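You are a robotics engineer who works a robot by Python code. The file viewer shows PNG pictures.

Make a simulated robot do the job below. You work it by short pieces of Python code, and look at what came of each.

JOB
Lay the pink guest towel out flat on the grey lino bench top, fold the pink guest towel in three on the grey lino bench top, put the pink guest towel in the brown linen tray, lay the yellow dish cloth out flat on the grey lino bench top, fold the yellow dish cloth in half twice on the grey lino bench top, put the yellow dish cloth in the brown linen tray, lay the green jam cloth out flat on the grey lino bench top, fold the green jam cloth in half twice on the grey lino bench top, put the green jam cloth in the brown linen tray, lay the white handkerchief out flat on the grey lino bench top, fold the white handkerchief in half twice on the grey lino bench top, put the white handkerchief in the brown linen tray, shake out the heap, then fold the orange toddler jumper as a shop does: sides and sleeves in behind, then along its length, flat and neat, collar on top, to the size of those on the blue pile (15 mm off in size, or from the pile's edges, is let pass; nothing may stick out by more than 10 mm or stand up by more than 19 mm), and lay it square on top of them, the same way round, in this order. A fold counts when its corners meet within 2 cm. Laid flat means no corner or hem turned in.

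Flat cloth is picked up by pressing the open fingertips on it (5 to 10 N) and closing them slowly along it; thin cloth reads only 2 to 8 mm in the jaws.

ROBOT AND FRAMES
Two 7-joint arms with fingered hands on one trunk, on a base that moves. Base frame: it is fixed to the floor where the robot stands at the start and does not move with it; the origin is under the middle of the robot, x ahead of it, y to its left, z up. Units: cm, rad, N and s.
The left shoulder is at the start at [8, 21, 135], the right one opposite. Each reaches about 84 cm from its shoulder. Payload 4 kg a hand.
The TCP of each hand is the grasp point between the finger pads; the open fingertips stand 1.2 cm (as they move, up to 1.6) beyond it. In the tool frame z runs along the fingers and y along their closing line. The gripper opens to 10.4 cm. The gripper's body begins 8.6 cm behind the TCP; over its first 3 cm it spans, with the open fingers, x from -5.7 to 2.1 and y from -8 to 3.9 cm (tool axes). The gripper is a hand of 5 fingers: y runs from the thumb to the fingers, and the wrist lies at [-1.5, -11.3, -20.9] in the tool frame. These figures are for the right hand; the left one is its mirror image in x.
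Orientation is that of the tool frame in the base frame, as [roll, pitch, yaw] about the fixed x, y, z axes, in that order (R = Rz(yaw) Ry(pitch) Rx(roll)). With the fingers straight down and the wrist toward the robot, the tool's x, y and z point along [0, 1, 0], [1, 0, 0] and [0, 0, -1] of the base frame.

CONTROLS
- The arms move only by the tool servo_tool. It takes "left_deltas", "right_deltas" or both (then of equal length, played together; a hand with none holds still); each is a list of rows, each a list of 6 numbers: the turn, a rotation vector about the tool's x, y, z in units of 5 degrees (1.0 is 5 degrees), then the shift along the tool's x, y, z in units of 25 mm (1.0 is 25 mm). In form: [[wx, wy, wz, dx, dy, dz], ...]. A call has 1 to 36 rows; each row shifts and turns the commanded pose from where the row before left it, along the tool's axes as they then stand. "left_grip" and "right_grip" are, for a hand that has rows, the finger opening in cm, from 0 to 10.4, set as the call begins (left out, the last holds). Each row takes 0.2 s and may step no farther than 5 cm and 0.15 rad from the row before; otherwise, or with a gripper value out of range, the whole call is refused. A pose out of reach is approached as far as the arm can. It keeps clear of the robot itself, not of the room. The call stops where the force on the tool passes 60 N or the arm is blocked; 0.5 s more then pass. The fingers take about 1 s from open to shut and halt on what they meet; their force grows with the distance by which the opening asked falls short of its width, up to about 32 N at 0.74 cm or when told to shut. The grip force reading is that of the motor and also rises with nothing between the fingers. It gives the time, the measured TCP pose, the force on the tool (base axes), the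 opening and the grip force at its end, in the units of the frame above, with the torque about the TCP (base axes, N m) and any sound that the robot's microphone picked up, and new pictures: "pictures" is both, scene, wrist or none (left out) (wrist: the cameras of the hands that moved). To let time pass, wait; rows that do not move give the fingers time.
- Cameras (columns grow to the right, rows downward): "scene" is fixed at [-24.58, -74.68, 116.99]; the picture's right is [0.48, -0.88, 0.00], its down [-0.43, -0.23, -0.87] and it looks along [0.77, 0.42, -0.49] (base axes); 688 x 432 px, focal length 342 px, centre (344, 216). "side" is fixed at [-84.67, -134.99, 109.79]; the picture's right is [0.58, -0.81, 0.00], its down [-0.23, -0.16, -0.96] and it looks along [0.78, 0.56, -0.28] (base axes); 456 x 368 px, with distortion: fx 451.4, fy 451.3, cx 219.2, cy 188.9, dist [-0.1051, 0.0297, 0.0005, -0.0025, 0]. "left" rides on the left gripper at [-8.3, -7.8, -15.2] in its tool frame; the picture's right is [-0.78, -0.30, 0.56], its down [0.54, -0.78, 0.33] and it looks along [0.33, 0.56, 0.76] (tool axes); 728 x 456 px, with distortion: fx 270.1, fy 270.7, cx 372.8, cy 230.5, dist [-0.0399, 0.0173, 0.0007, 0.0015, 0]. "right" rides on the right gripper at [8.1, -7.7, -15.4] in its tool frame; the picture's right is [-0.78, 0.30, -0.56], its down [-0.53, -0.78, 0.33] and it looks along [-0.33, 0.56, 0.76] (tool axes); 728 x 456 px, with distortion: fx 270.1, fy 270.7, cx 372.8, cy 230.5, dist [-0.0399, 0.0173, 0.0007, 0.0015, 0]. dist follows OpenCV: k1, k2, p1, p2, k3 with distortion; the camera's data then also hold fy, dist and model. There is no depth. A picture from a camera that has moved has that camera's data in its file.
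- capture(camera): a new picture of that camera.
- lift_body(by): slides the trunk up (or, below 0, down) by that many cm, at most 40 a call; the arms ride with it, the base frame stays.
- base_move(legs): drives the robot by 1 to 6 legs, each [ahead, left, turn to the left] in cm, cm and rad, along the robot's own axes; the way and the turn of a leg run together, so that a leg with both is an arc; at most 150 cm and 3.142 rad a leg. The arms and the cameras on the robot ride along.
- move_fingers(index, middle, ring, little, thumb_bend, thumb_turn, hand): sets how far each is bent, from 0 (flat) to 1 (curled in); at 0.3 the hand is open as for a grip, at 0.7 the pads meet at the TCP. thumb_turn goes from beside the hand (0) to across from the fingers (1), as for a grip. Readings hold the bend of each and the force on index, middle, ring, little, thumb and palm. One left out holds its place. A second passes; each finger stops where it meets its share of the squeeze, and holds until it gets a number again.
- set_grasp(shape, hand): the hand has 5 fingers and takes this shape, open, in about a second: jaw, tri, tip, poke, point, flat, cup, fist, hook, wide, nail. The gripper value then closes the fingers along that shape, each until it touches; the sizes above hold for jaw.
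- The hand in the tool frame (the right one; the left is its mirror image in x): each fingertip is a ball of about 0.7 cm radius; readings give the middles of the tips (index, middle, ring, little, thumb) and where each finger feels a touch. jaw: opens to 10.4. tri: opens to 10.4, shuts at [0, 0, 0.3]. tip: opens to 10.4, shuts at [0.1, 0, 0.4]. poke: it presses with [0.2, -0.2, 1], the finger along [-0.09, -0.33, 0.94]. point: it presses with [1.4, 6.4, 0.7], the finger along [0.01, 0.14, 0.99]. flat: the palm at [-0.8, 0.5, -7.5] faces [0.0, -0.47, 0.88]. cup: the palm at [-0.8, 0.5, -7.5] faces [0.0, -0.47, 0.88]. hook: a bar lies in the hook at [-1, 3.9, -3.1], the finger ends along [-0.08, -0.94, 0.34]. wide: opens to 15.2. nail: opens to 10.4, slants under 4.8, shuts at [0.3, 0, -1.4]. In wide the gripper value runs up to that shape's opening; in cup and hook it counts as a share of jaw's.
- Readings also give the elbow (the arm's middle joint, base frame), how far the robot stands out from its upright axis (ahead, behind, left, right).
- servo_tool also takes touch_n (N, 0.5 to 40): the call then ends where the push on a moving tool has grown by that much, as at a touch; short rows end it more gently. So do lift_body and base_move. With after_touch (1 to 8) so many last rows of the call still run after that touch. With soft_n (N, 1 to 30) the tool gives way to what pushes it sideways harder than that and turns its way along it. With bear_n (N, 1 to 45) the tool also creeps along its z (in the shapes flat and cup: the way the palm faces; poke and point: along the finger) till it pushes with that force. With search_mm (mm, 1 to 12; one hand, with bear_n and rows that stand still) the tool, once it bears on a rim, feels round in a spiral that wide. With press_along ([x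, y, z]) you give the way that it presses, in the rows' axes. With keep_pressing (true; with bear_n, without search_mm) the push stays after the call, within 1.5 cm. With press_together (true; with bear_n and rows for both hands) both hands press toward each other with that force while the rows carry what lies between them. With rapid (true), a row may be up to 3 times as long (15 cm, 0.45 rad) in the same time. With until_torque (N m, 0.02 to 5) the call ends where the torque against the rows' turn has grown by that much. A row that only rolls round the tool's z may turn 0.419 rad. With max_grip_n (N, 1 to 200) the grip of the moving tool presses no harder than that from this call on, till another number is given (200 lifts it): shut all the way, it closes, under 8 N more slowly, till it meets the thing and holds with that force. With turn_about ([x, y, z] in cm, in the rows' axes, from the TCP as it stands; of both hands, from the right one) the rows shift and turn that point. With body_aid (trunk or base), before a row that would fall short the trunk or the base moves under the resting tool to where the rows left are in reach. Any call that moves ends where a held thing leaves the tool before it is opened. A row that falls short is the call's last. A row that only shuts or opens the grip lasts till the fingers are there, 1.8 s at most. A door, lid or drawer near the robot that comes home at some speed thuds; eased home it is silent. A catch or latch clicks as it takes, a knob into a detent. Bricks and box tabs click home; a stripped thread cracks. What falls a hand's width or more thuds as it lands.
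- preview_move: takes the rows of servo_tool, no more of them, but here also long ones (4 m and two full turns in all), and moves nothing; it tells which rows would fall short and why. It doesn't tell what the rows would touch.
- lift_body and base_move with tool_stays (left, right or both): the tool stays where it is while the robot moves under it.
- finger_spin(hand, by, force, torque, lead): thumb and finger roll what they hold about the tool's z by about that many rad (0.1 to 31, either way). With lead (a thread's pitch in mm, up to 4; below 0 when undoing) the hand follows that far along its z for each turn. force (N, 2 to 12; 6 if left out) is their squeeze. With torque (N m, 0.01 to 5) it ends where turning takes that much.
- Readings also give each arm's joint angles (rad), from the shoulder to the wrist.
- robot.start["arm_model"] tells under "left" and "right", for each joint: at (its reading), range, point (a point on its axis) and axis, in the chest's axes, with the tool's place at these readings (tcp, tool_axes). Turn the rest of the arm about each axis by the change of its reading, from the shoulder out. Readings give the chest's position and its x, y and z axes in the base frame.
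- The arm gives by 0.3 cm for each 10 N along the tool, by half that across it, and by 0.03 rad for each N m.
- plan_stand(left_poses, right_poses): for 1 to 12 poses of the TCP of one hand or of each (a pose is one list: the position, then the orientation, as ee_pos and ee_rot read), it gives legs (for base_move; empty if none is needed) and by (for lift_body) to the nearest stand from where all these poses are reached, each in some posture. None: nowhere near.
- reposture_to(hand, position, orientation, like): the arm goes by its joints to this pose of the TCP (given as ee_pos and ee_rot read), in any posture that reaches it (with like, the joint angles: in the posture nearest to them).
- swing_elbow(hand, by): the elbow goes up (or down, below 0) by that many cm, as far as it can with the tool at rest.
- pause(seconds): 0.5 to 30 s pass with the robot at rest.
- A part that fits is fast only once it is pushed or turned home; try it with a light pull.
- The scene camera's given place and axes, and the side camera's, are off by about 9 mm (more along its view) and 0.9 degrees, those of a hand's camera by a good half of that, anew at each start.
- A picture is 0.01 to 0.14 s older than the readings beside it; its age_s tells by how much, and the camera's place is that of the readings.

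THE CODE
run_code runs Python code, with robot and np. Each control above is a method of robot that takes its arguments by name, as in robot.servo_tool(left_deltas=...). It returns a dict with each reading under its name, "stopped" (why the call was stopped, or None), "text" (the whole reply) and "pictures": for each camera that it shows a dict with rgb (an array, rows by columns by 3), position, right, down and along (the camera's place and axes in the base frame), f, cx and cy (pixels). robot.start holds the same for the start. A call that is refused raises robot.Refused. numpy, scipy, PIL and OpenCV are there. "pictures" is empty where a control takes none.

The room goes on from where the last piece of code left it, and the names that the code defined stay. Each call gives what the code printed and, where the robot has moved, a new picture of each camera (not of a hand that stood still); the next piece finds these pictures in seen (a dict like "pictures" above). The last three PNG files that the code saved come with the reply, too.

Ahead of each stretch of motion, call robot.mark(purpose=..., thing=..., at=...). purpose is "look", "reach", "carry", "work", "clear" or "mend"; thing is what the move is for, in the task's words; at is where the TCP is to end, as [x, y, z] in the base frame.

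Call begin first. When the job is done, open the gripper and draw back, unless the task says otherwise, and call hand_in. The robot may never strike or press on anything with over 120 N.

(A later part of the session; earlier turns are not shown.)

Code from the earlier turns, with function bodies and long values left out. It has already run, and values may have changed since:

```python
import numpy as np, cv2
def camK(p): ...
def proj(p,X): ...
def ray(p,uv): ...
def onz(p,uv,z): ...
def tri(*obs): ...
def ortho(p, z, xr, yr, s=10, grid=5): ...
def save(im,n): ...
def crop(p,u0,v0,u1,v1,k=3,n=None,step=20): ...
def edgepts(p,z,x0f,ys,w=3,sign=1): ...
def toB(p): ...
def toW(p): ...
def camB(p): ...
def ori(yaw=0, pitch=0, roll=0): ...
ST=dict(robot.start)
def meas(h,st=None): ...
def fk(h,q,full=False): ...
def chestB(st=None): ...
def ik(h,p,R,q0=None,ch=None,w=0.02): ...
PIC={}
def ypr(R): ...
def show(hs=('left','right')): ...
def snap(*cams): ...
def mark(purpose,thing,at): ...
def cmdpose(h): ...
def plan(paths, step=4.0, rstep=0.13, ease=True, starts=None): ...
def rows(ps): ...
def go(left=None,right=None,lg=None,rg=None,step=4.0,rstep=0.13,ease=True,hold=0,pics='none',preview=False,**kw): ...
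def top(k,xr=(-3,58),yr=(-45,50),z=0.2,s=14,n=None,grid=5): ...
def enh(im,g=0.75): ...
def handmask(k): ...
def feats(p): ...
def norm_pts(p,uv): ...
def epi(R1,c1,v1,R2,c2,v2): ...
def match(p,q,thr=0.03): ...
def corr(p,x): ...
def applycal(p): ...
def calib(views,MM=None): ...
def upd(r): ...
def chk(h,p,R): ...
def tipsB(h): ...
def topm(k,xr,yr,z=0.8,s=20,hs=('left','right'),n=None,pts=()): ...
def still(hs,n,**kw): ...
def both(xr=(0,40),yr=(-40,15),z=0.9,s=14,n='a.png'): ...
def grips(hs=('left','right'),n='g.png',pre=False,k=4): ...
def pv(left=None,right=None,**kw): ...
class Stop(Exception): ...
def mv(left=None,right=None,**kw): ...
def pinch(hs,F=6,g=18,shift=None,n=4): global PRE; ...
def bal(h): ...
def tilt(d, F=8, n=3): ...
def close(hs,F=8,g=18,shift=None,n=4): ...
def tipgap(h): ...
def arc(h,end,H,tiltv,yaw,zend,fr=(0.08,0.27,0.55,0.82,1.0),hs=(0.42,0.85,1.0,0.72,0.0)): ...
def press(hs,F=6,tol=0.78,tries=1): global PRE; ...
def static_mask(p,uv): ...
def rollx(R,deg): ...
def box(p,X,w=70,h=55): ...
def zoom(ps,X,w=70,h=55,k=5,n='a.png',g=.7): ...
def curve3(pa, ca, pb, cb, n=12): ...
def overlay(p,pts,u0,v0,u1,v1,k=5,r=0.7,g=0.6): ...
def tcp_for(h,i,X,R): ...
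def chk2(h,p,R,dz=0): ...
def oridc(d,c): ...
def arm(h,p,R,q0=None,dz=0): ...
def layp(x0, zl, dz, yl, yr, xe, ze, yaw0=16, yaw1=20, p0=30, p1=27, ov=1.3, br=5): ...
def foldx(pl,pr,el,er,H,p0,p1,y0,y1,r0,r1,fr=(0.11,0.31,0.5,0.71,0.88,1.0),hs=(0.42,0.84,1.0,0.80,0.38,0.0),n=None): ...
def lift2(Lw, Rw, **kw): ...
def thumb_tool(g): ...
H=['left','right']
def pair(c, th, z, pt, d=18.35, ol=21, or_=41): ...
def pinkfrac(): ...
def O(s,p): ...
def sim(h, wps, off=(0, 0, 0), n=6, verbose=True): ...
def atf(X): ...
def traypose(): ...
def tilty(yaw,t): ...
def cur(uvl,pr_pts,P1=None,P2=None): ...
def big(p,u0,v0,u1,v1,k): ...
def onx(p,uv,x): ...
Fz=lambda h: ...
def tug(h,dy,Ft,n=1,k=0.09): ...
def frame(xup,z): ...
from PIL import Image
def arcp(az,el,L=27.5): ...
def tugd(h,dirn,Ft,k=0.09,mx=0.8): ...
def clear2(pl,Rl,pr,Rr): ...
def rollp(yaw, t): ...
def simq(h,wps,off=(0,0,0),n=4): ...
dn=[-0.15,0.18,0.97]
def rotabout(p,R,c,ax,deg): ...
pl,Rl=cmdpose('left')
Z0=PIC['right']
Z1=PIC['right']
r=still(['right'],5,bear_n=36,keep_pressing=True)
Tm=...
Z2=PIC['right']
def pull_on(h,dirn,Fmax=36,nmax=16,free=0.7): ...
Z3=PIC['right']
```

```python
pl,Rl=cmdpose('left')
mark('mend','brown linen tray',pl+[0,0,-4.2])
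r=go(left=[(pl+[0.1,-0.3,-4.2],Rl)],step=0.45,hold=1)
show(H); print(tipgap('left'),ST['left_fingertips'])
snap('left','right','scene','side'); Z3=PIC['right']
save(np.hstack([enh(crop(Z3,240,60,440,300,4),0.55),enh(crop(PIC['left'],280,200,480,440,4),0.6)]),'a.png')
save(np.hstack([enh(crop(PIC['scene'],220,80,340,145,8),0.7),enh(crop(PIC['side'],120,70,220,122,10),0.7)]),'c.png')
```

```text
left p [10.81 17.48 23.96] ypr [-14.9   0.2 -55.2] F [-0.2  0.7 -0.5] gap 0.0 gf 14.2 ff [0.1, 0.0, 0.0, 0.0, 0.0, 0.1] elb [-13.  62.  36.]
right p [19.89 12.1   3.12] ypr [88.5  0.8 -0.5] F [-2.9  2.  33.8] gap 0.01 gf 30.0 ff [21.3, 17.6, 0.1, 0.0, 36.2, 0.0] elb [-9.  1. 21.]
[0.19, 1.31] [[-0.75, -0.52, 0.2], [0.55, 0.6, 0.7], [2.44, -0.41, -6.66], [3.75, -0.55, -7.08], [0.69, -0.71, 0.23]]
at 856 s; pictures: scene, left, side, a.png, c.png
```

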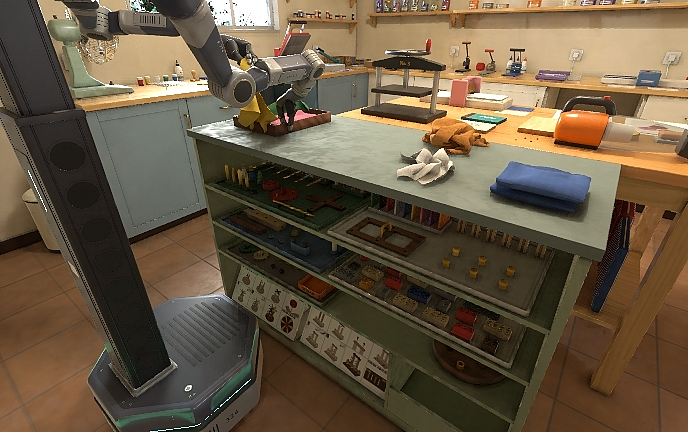

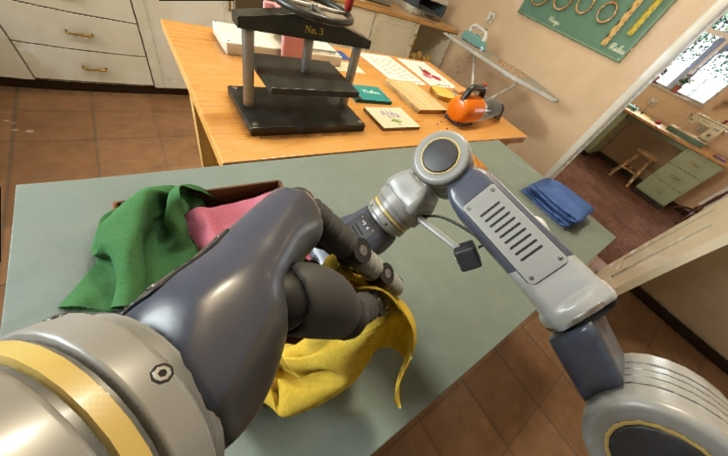

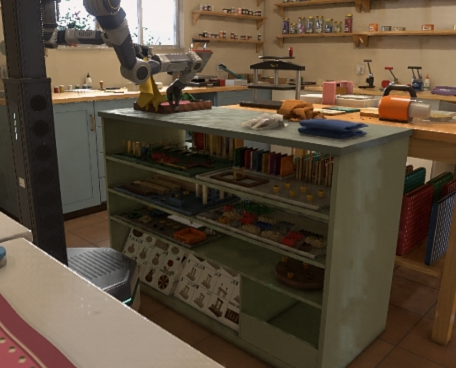

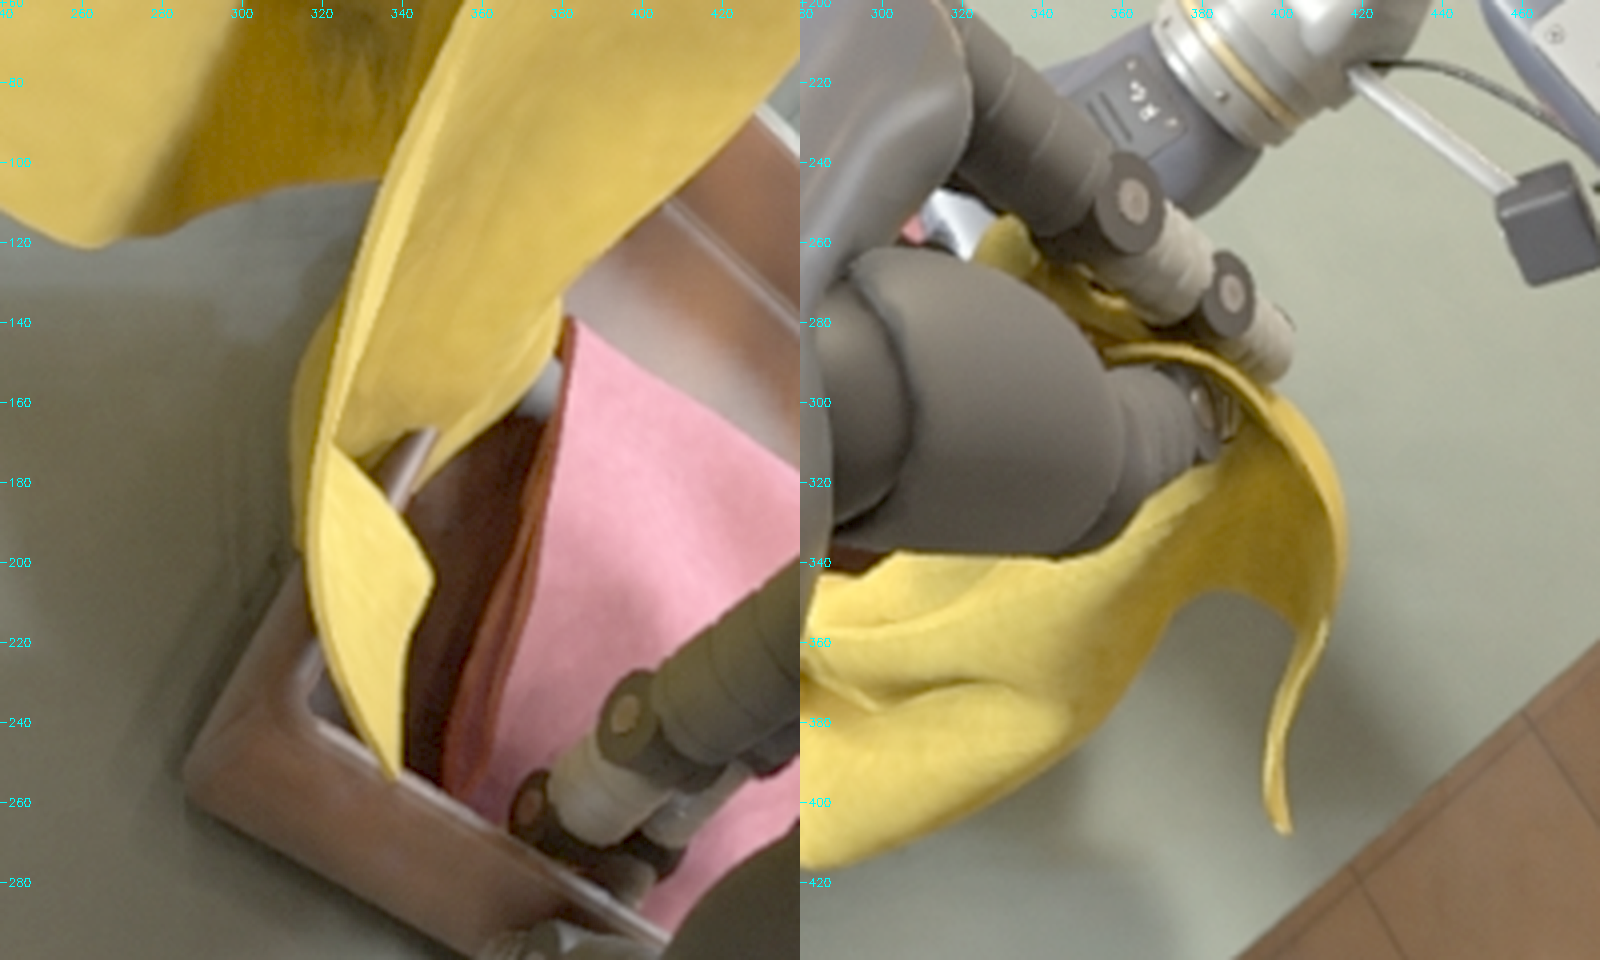

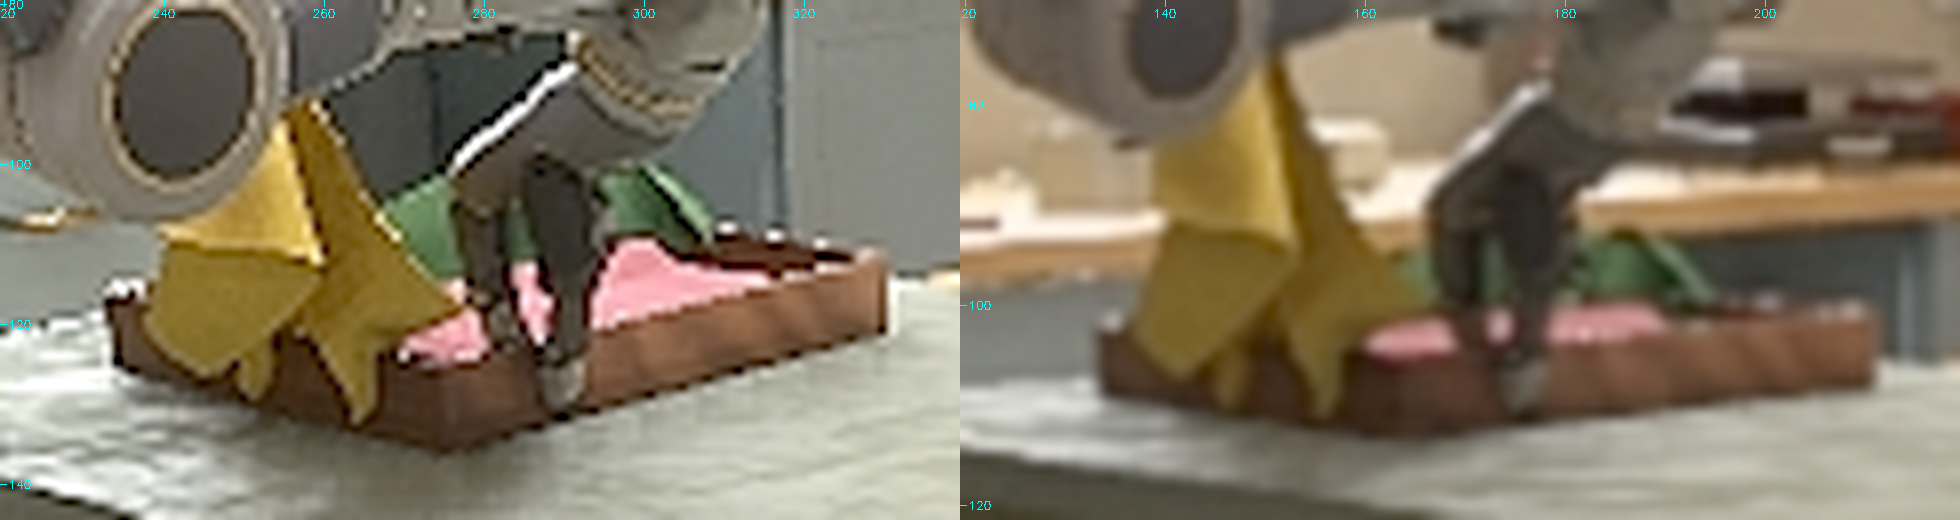

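```python
mark('mend','brown linen tray',[19.8,21,4.3])
p,R=meas('right'); pl,Rl=cmdpose('left')
go(right=[(p+[0,-0.2,1.3],R)],rg=2.6,step=0.4,hold=1)
Rp=ori(98,6)
Rw=[(p+[0.3,-0.2,4.6],R),([21,16,7.5],ori(95,4)),([20,21,5.3],Rp)]
Lw=[(pl+[0,1,0],Rl),([10.5,20,23.8],Rl),([10.5,21,23.6],Rl)]
print(clear2(Lw[-1][0],Rl,[20,21,3.6],Rp),simq('right',Rw))
r=mv(left=Lw[:1],right=Rw[:1],step=2)
r=mv(left=Lw[1:],right=Rw[1:],step=2,rg=0,max_grip_n=14)
r=still(['right'],6,bear_n=24,keep_pressing=True); print(r['stopped'])
show(H); print(tipsB('right').round(2),tipgap('left'))
snap('left','right','scene','side')
save(np.hstack([enh(crop(PIC['scene'],220,50,340,145,8),0.7),enh(crop(PIC['side'],120,46,220,122,10),0.7)]),'c.png')
```

```text
!! right off by 0.97 | []
(np.float64(7.035928243456731), 0, 9) (0.0, np.float64(0.31), array([-6.,  4., 24.]), array([-0.39,  0.85,  0.36,  0.73,  0.49, -1.54, -1.57]))
None
left p [10.36 20.86 23.66] ypr [-14.8   0.3 -54.9] F [0.7 0.3 0.2] gap 0.0 gf 14.0 ff [0.0, 0.1, 0.0, 0.0, 0.0, 0.0] elb [-16.  63.  34.]
right p [20.16 21.22  3.66] ypr [97.8  5.9 -0.3] F [-2.9 -6.3 21.3] gap 0.0 gf 14.3 ff [0.1, 0.0, 0.1, 0.0, 0.0, 0.0] elb [-6.  3. 24.]
[[19.29 21.35  3.38]
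 [20.83 21.48  3.3 ]
 [22.74 20.34 10.22]
 [23.93 20.42 10.58]
 [20.05 20.83  3.37]] [0.19, 1.29]
at 865 s; pictures: scene, right, left, side, c.png
```

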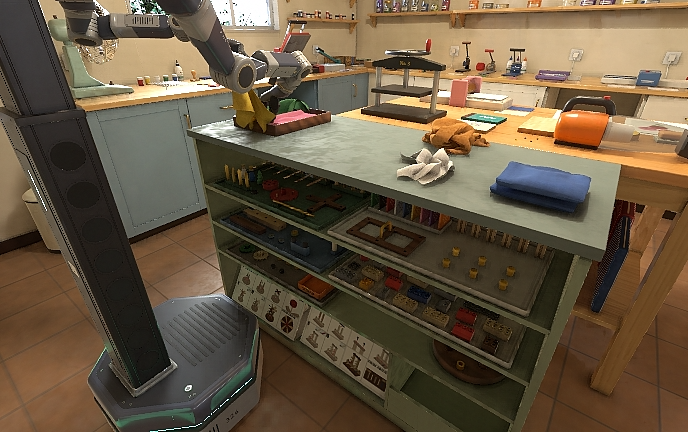

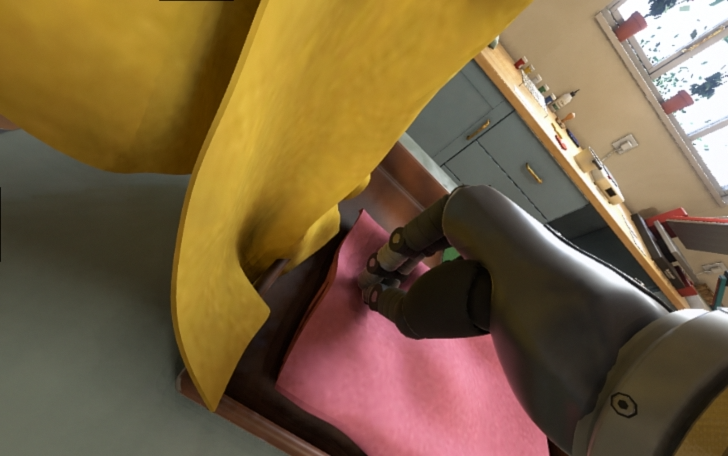

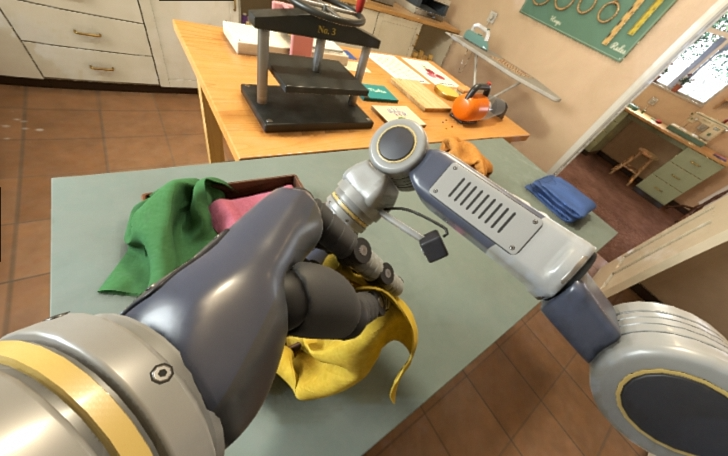

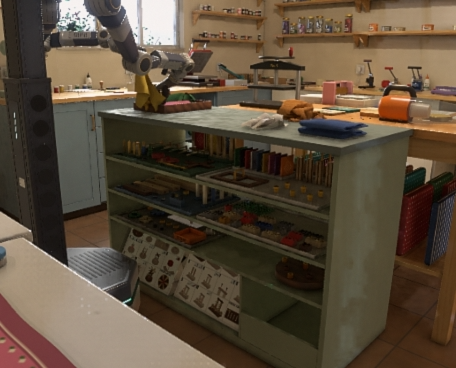

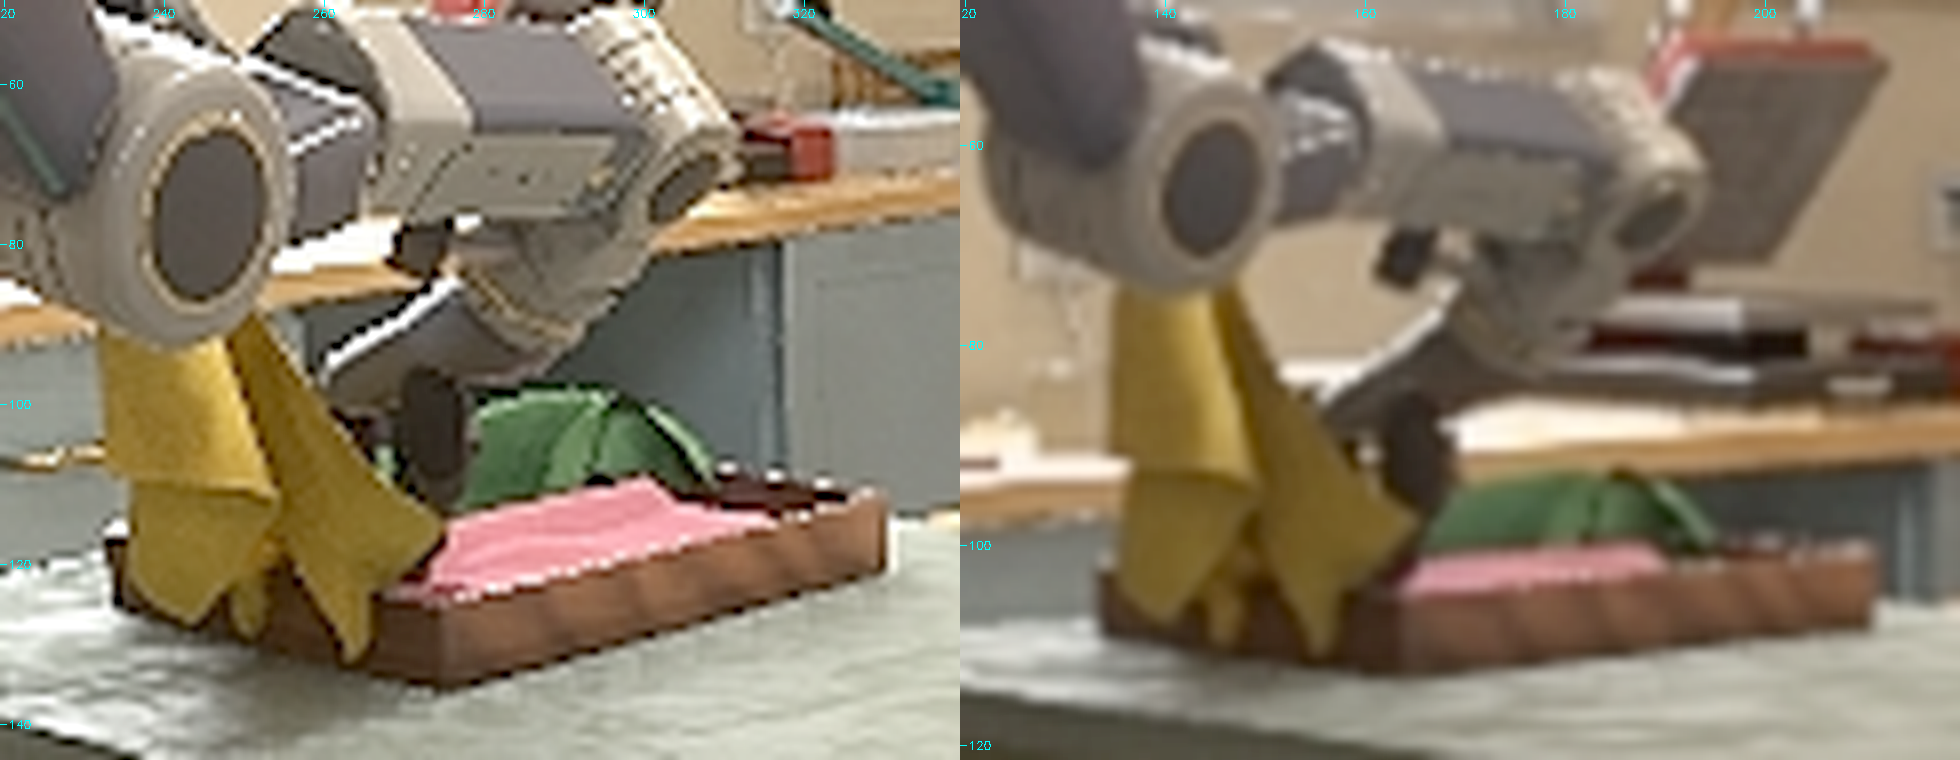

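```python
mark('mend','yellow dish cloth',[10.5,21.5,29])
r=still(['right'],6,bear_n=39,keep_pressing=True); print(r['stopped'])
def pull_on(h,dirn,Fmax=33,nmax=14,free=0.7):
    Tp=np.linalg.norm(Fz(h)); flat=0
    for i in range(nmax):
        T=tugd(h,dirn,Fmax+7,k=0.06,mx=free if Tp<6 else 0.42)
        if ST.get('stopped') or T>Fmax: break
        if T<Tp-8: print('  gave way'); break
        flat=flat+1 if (Tp>6 and T<Tp+1.3) else 0
        if flat>=2: print('  creeping'); break
        Tp=T
    return T
if not r['stopped']: pull_on('left',[-0.08,0.05,1])
snap('left','right','scene','side')
save(np.hstack([enh(crop(PIC['scene'],220,50,340,145,8),0.7),enh(crop(PIC['side'],120,46,220,122,10),0.7)]),'c.png')
```

```text
None
868.1 [10.57 21.05 24.38] [-0.4 -0.1 -1. ] hold [-3. -5. 37.] [0.19, 1.29] None
869.6 [10.41 20.91 24.93] [ 0.  -0.8 -2.1] hold [-3. -4. 37.] [0.19, 1.27] None
870.9 [10.44 20.96 25.64] [ 1.1 -1.5 -4.8] hold [-3. -3. 37.] [0.19, 1.27] None
872.1 [10.28 21.11 26.21] [ 0.7 -1.8 -9.3] hold [-4. -4. 38.] [0.19, 1.27] None
873.3 [10.39 21.17 26.56] [  1.1  -1.5 -12.8] hold [-4. -3. 38.] [0.19, 1.27] None
874.7 [10.41 20.93 26.7 ] [  2.1  -2.1 -15.8] hold [-4. -2. 37.] [0.16, 1.27] None
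875.9 [10.27 21.15 26.98] [  3.3  -1.1 -17.9] hold [-3. -2. 38.] [-0.03, 1.25] None
877.1 [10.26 21.15 27.43] [  2.9  -1.9 -20.6] hold [-4. -1. 38.] [-0.08, 1.29] None
878.3 [10.35 21.16 28.54] [ 0.7  0.4 -2.5] hold [-3. -2. 38.] [-0.27, 1.1] None
  gave way
at 881 s; pictures: scene, right, left, side, c.png
```

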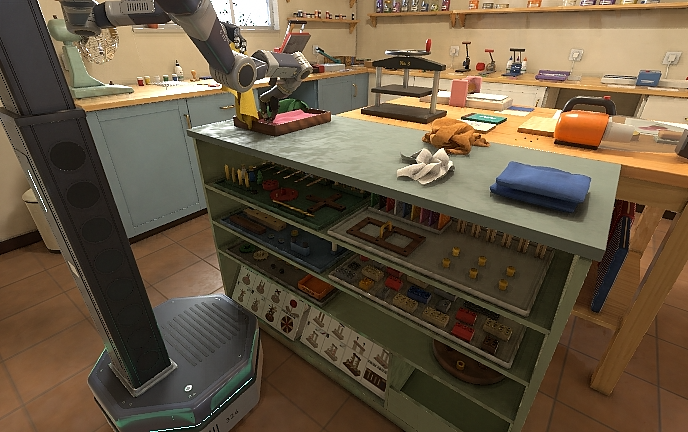

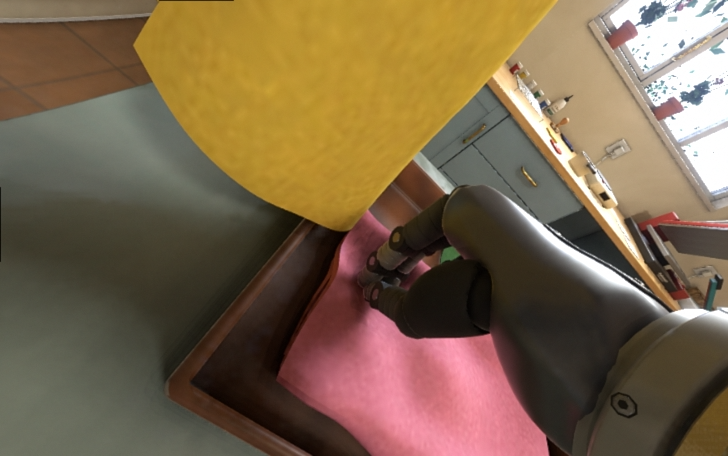

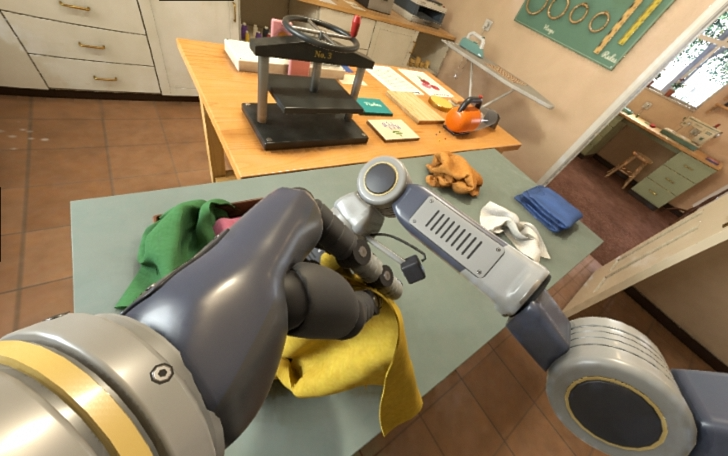

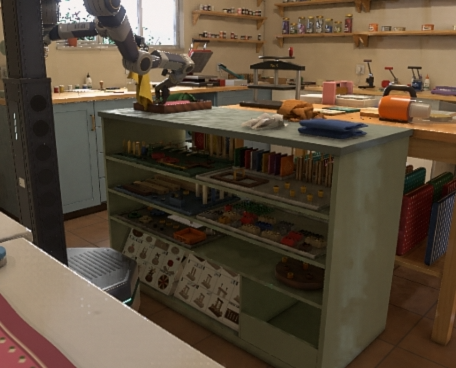

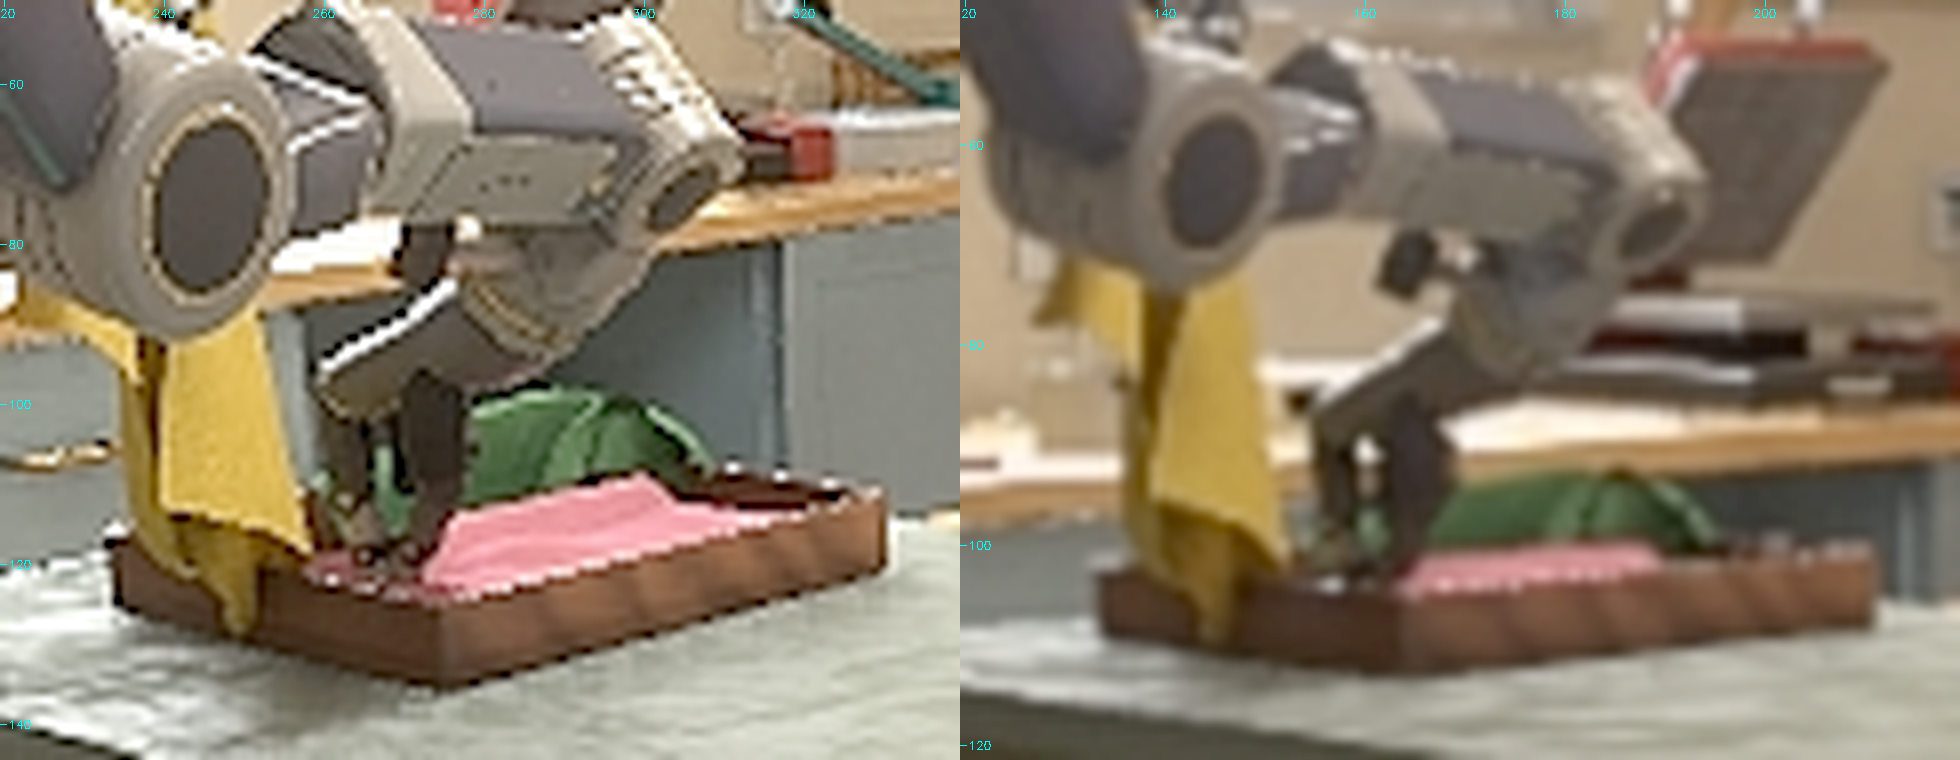

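```python
mark('mend','yellow dish cloth',[10.5,22.5,33])
pull_on('left',[0.05,0.25,1])
snap('left','right','scene','side')
save(np.hstack([enh(crop(PIC['scene'],220,50,340,145,8),0.7),enh(crop(PIC['side'],120,46,220,122,10),0.7)]),'c.png')
```

```text
882.3 [10.16 21.47 29.13] [ 0.3  0.6 -4. ] hold [-3. -2. 38.] [-0.32, 1.1] None
883.6 [10.2  21.45 29.69] [ 0.2  0.7 -6.4] hold [-3. -3. 39.] [-0.32, 1.1] None
884.8 [10.33 21.75 29.96] [ 0.9  0.8 -8.4] hold [-4. -3. 39.] [-0.32, 1.1] None
886.0 [10.34 21.85 30.47] [ 1.   1.3 -9. ] hold [-3. -3. 39.] [-0.25, 1.17] None
887.5 [10.39 21.85 30.87] [  1.5   1.6 -10.9] hold [-4. -3. 39.] [-0.25, 1.17] None
888.8 [10.58 21.89 31.07] [  1.7   1.4 -13.1] hold [-4. -3. 40.] [-0.25, 1.17] None
890.0 [10.44 22.02 31.52] [  2.6   2.  -15.2] hold [-4. -3. 40.] [-0.38, 1.18] None
891.3 [10.47 22.15 31.83] [  1.4   0.9 -15.6] hold [-4. -5. 40.] [-0.43, 0.95] None
892.5 [10.56 22.22 32.54] [  0.9   0.2 -13.7] hold [-3. -4. 39.] [-0.56, 0.68] None
  creeping
at 893 s; pictures: scene, left, side, c.png
```

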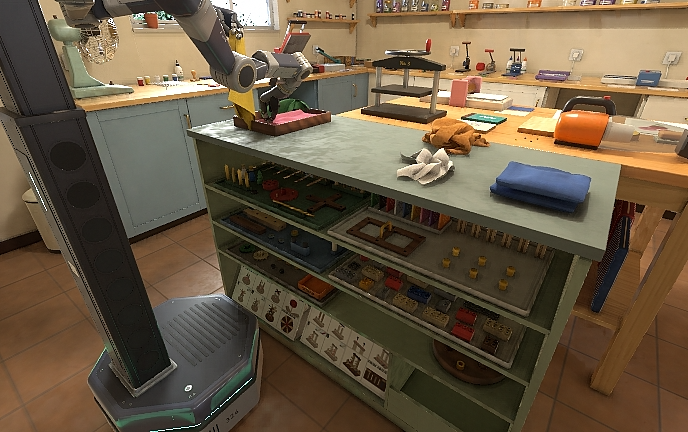

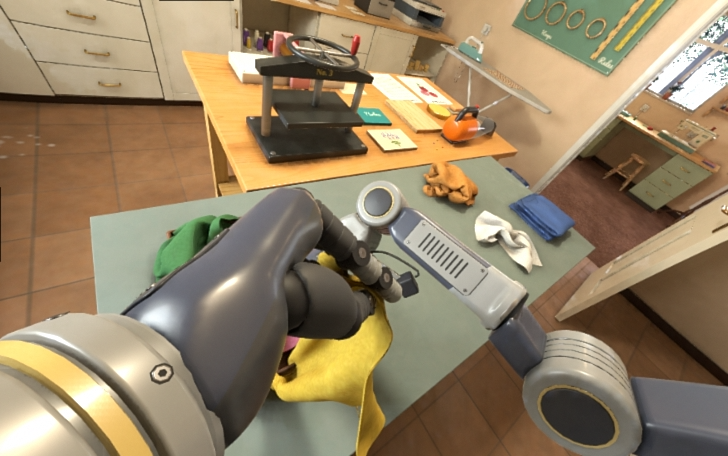

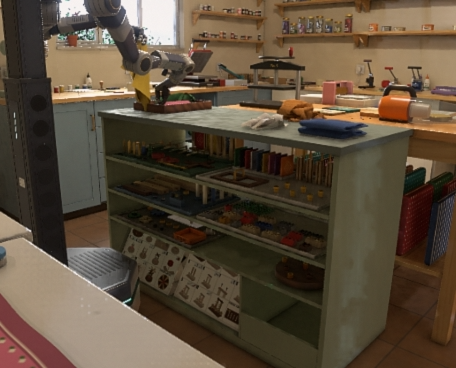

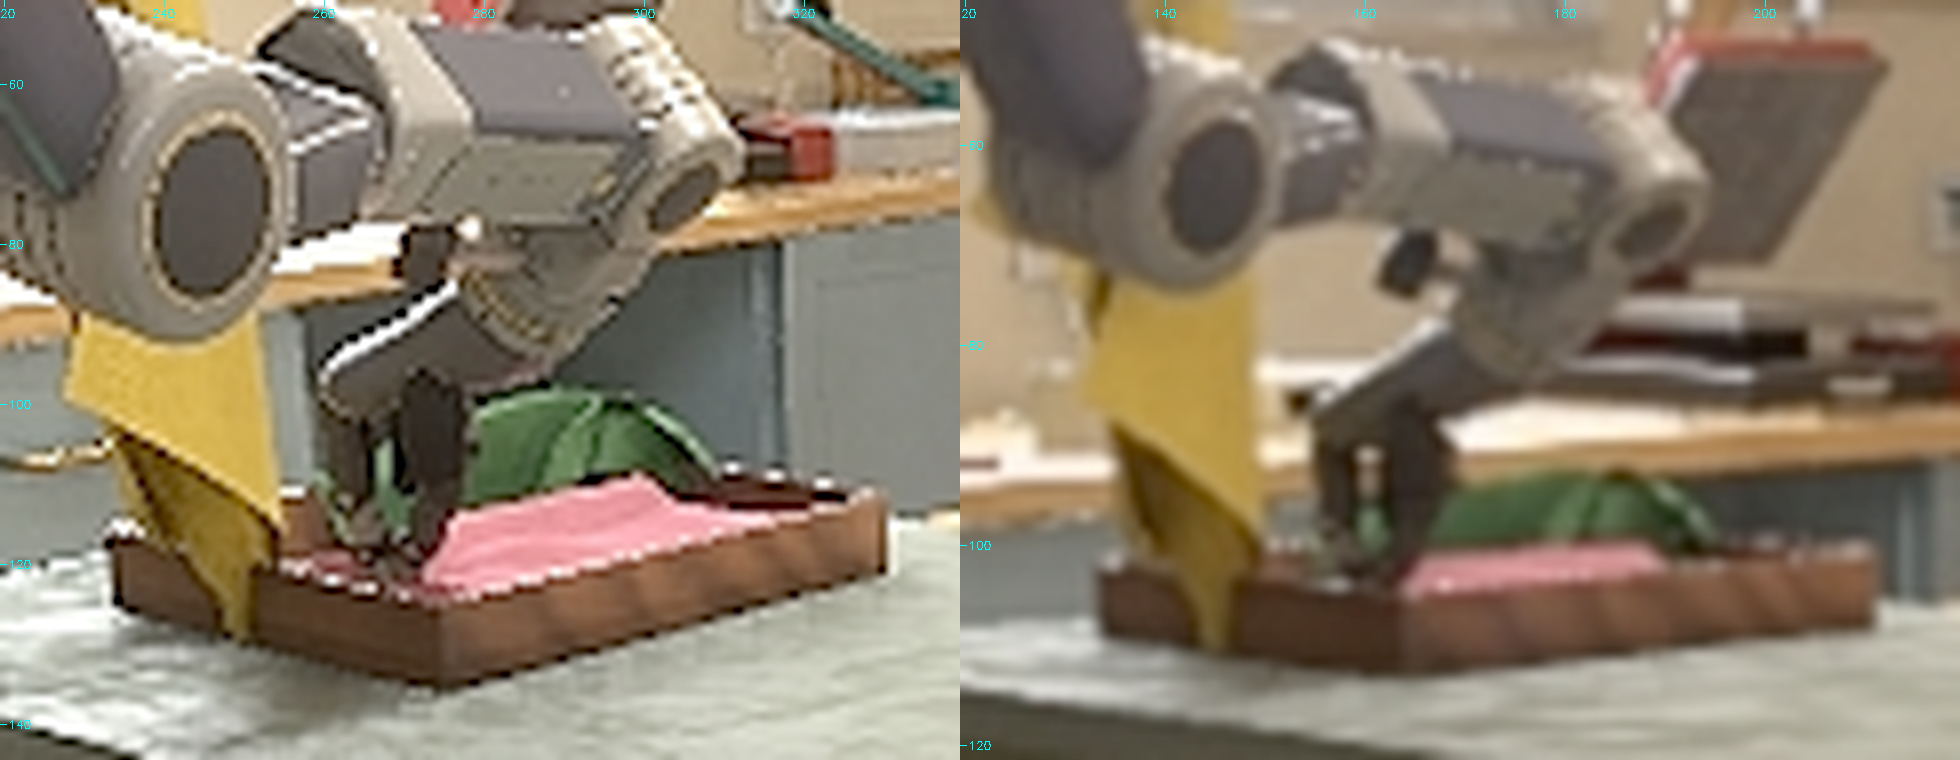

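```python
show(H); print(ST['left_fingertips'],ST['left_bend'])
save(overlay(PIC['left'],tipsB('left'),290,220,450,456,5),'a.png')
Image.fromarray(PIC['right']['rgb']).save('b.png')
save(enh(crop(PIC['scene'],200,10,300,135,8),0.7),'c.png')
```

```text
left p [10.56 22.22 32.54] ypr [-15.    0.4 -55.2] F [  0.9   0.2 -13.7] gap 0.0 gf 13.8 ff [0.0, 0.0, 0.0, 0.1, 0.0, 0.0] elb [-16.  64.  39.]
right p [20.45 21.83  3.6 ] ypr [98.1  6.7 -0.9] F [-2.6 -4.2 39. ] gap 0.0 gf 13.6 ff [0.0, 0.0, 0.0, 0.0, 0.1, 0.0] elb [-6.  3. 24.]
[[-0.66, -0.75, 0.04], [0.64, 0.49, 0.82], [2.44, -0.41, -6.66], [3.75, -0.55, -7.08], [1.4, -0.19, 0.01]] [0.73, 0.68, 1.0, 1.0, 0.7, 1.0]
at 893 s; pictures: a.png, b.png, c.png
```

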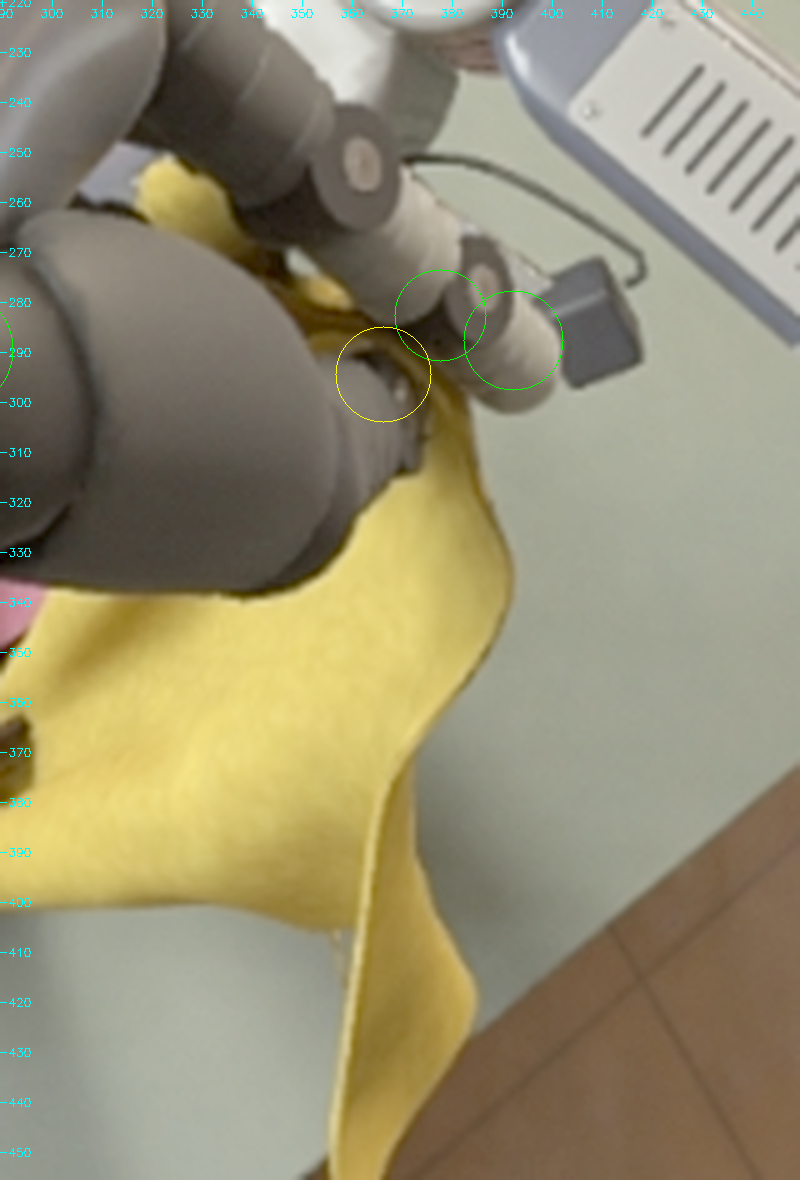

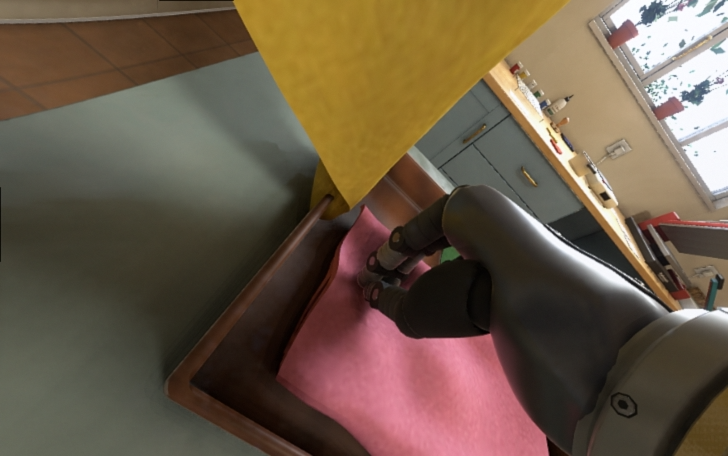

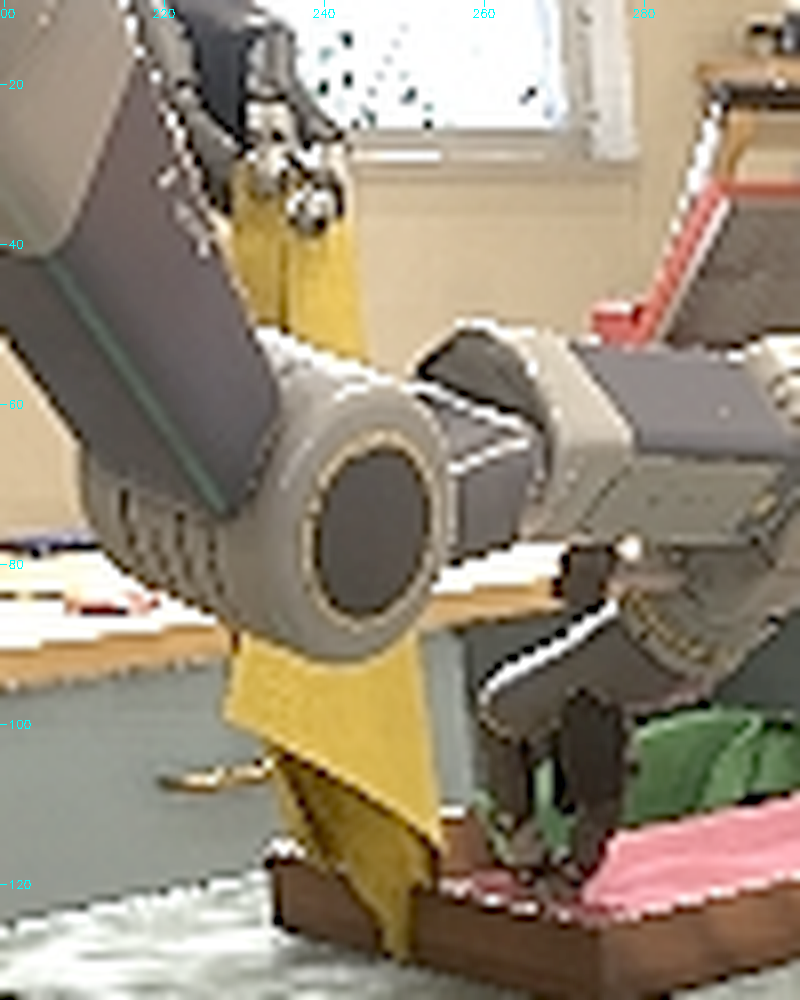

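```python
pl,Rl=cmdpose('left'); p,R=meas('right')
mark('mend','yellow dish cloth',[9,4,13])
go(left=[([9.8,22.2,30.2],Rl)],step=0.7)
Rw=[(p+[0,-0.5,4.5],R),([18,11,11],ori(85,12)),([9,4,13],ori(70,28))]
Lw=[([9.5,22.2,30],Rl),([9,22.2,29.8],Rl),([8.5,22.2,29.7],Rl)]
print(simq('right',Rw))
go(right=Rw[:1],step=1.2)
r=mv(left=Lw[1:],right=Rw[1:],step=3,rg=5,hold=2)
show(H); print(tipgap('left'))
snap('left','right','scene','side')
save(np.hstack([enh(crop(PIC['scene'],200,20,320,145,7),0.7),enh(crop(PIC['side'],105,22,200,122,9),0.7)[:875]]),'c.png')
```

```text
(0.0, np.float64(0.19), array([-21.,  -2.,  15.]), array([-0.29,  0.24,  0.72,  1.7 ,  1.02, -1.8 , -1.33]))
!! right off by 1.26 | []
left p [ 8.24 22.13 29.69] ypr [-14.8   0.2 -55.2] F [ 0.9 -0.4 -0.6] gap 0.0 gf 14.0 ff [0.0, 0.0, 0.0, 0.1, 0.0, 0.0] elb [-18.  65.  37.]
right p [ 8.95  3.86 13.07] ypr [70.  27.9 -0.1] F [ 0.6  0.2 -0.1] gap 4.91 gf 0.0 ff [0.0, 0.1, 0.1, 0.1, 0.0, 0.1] elb [-21.  -3.  15.]
[-0.56, 0.67]
at 901 s; pictures: scene, right, left, side, c.png
```

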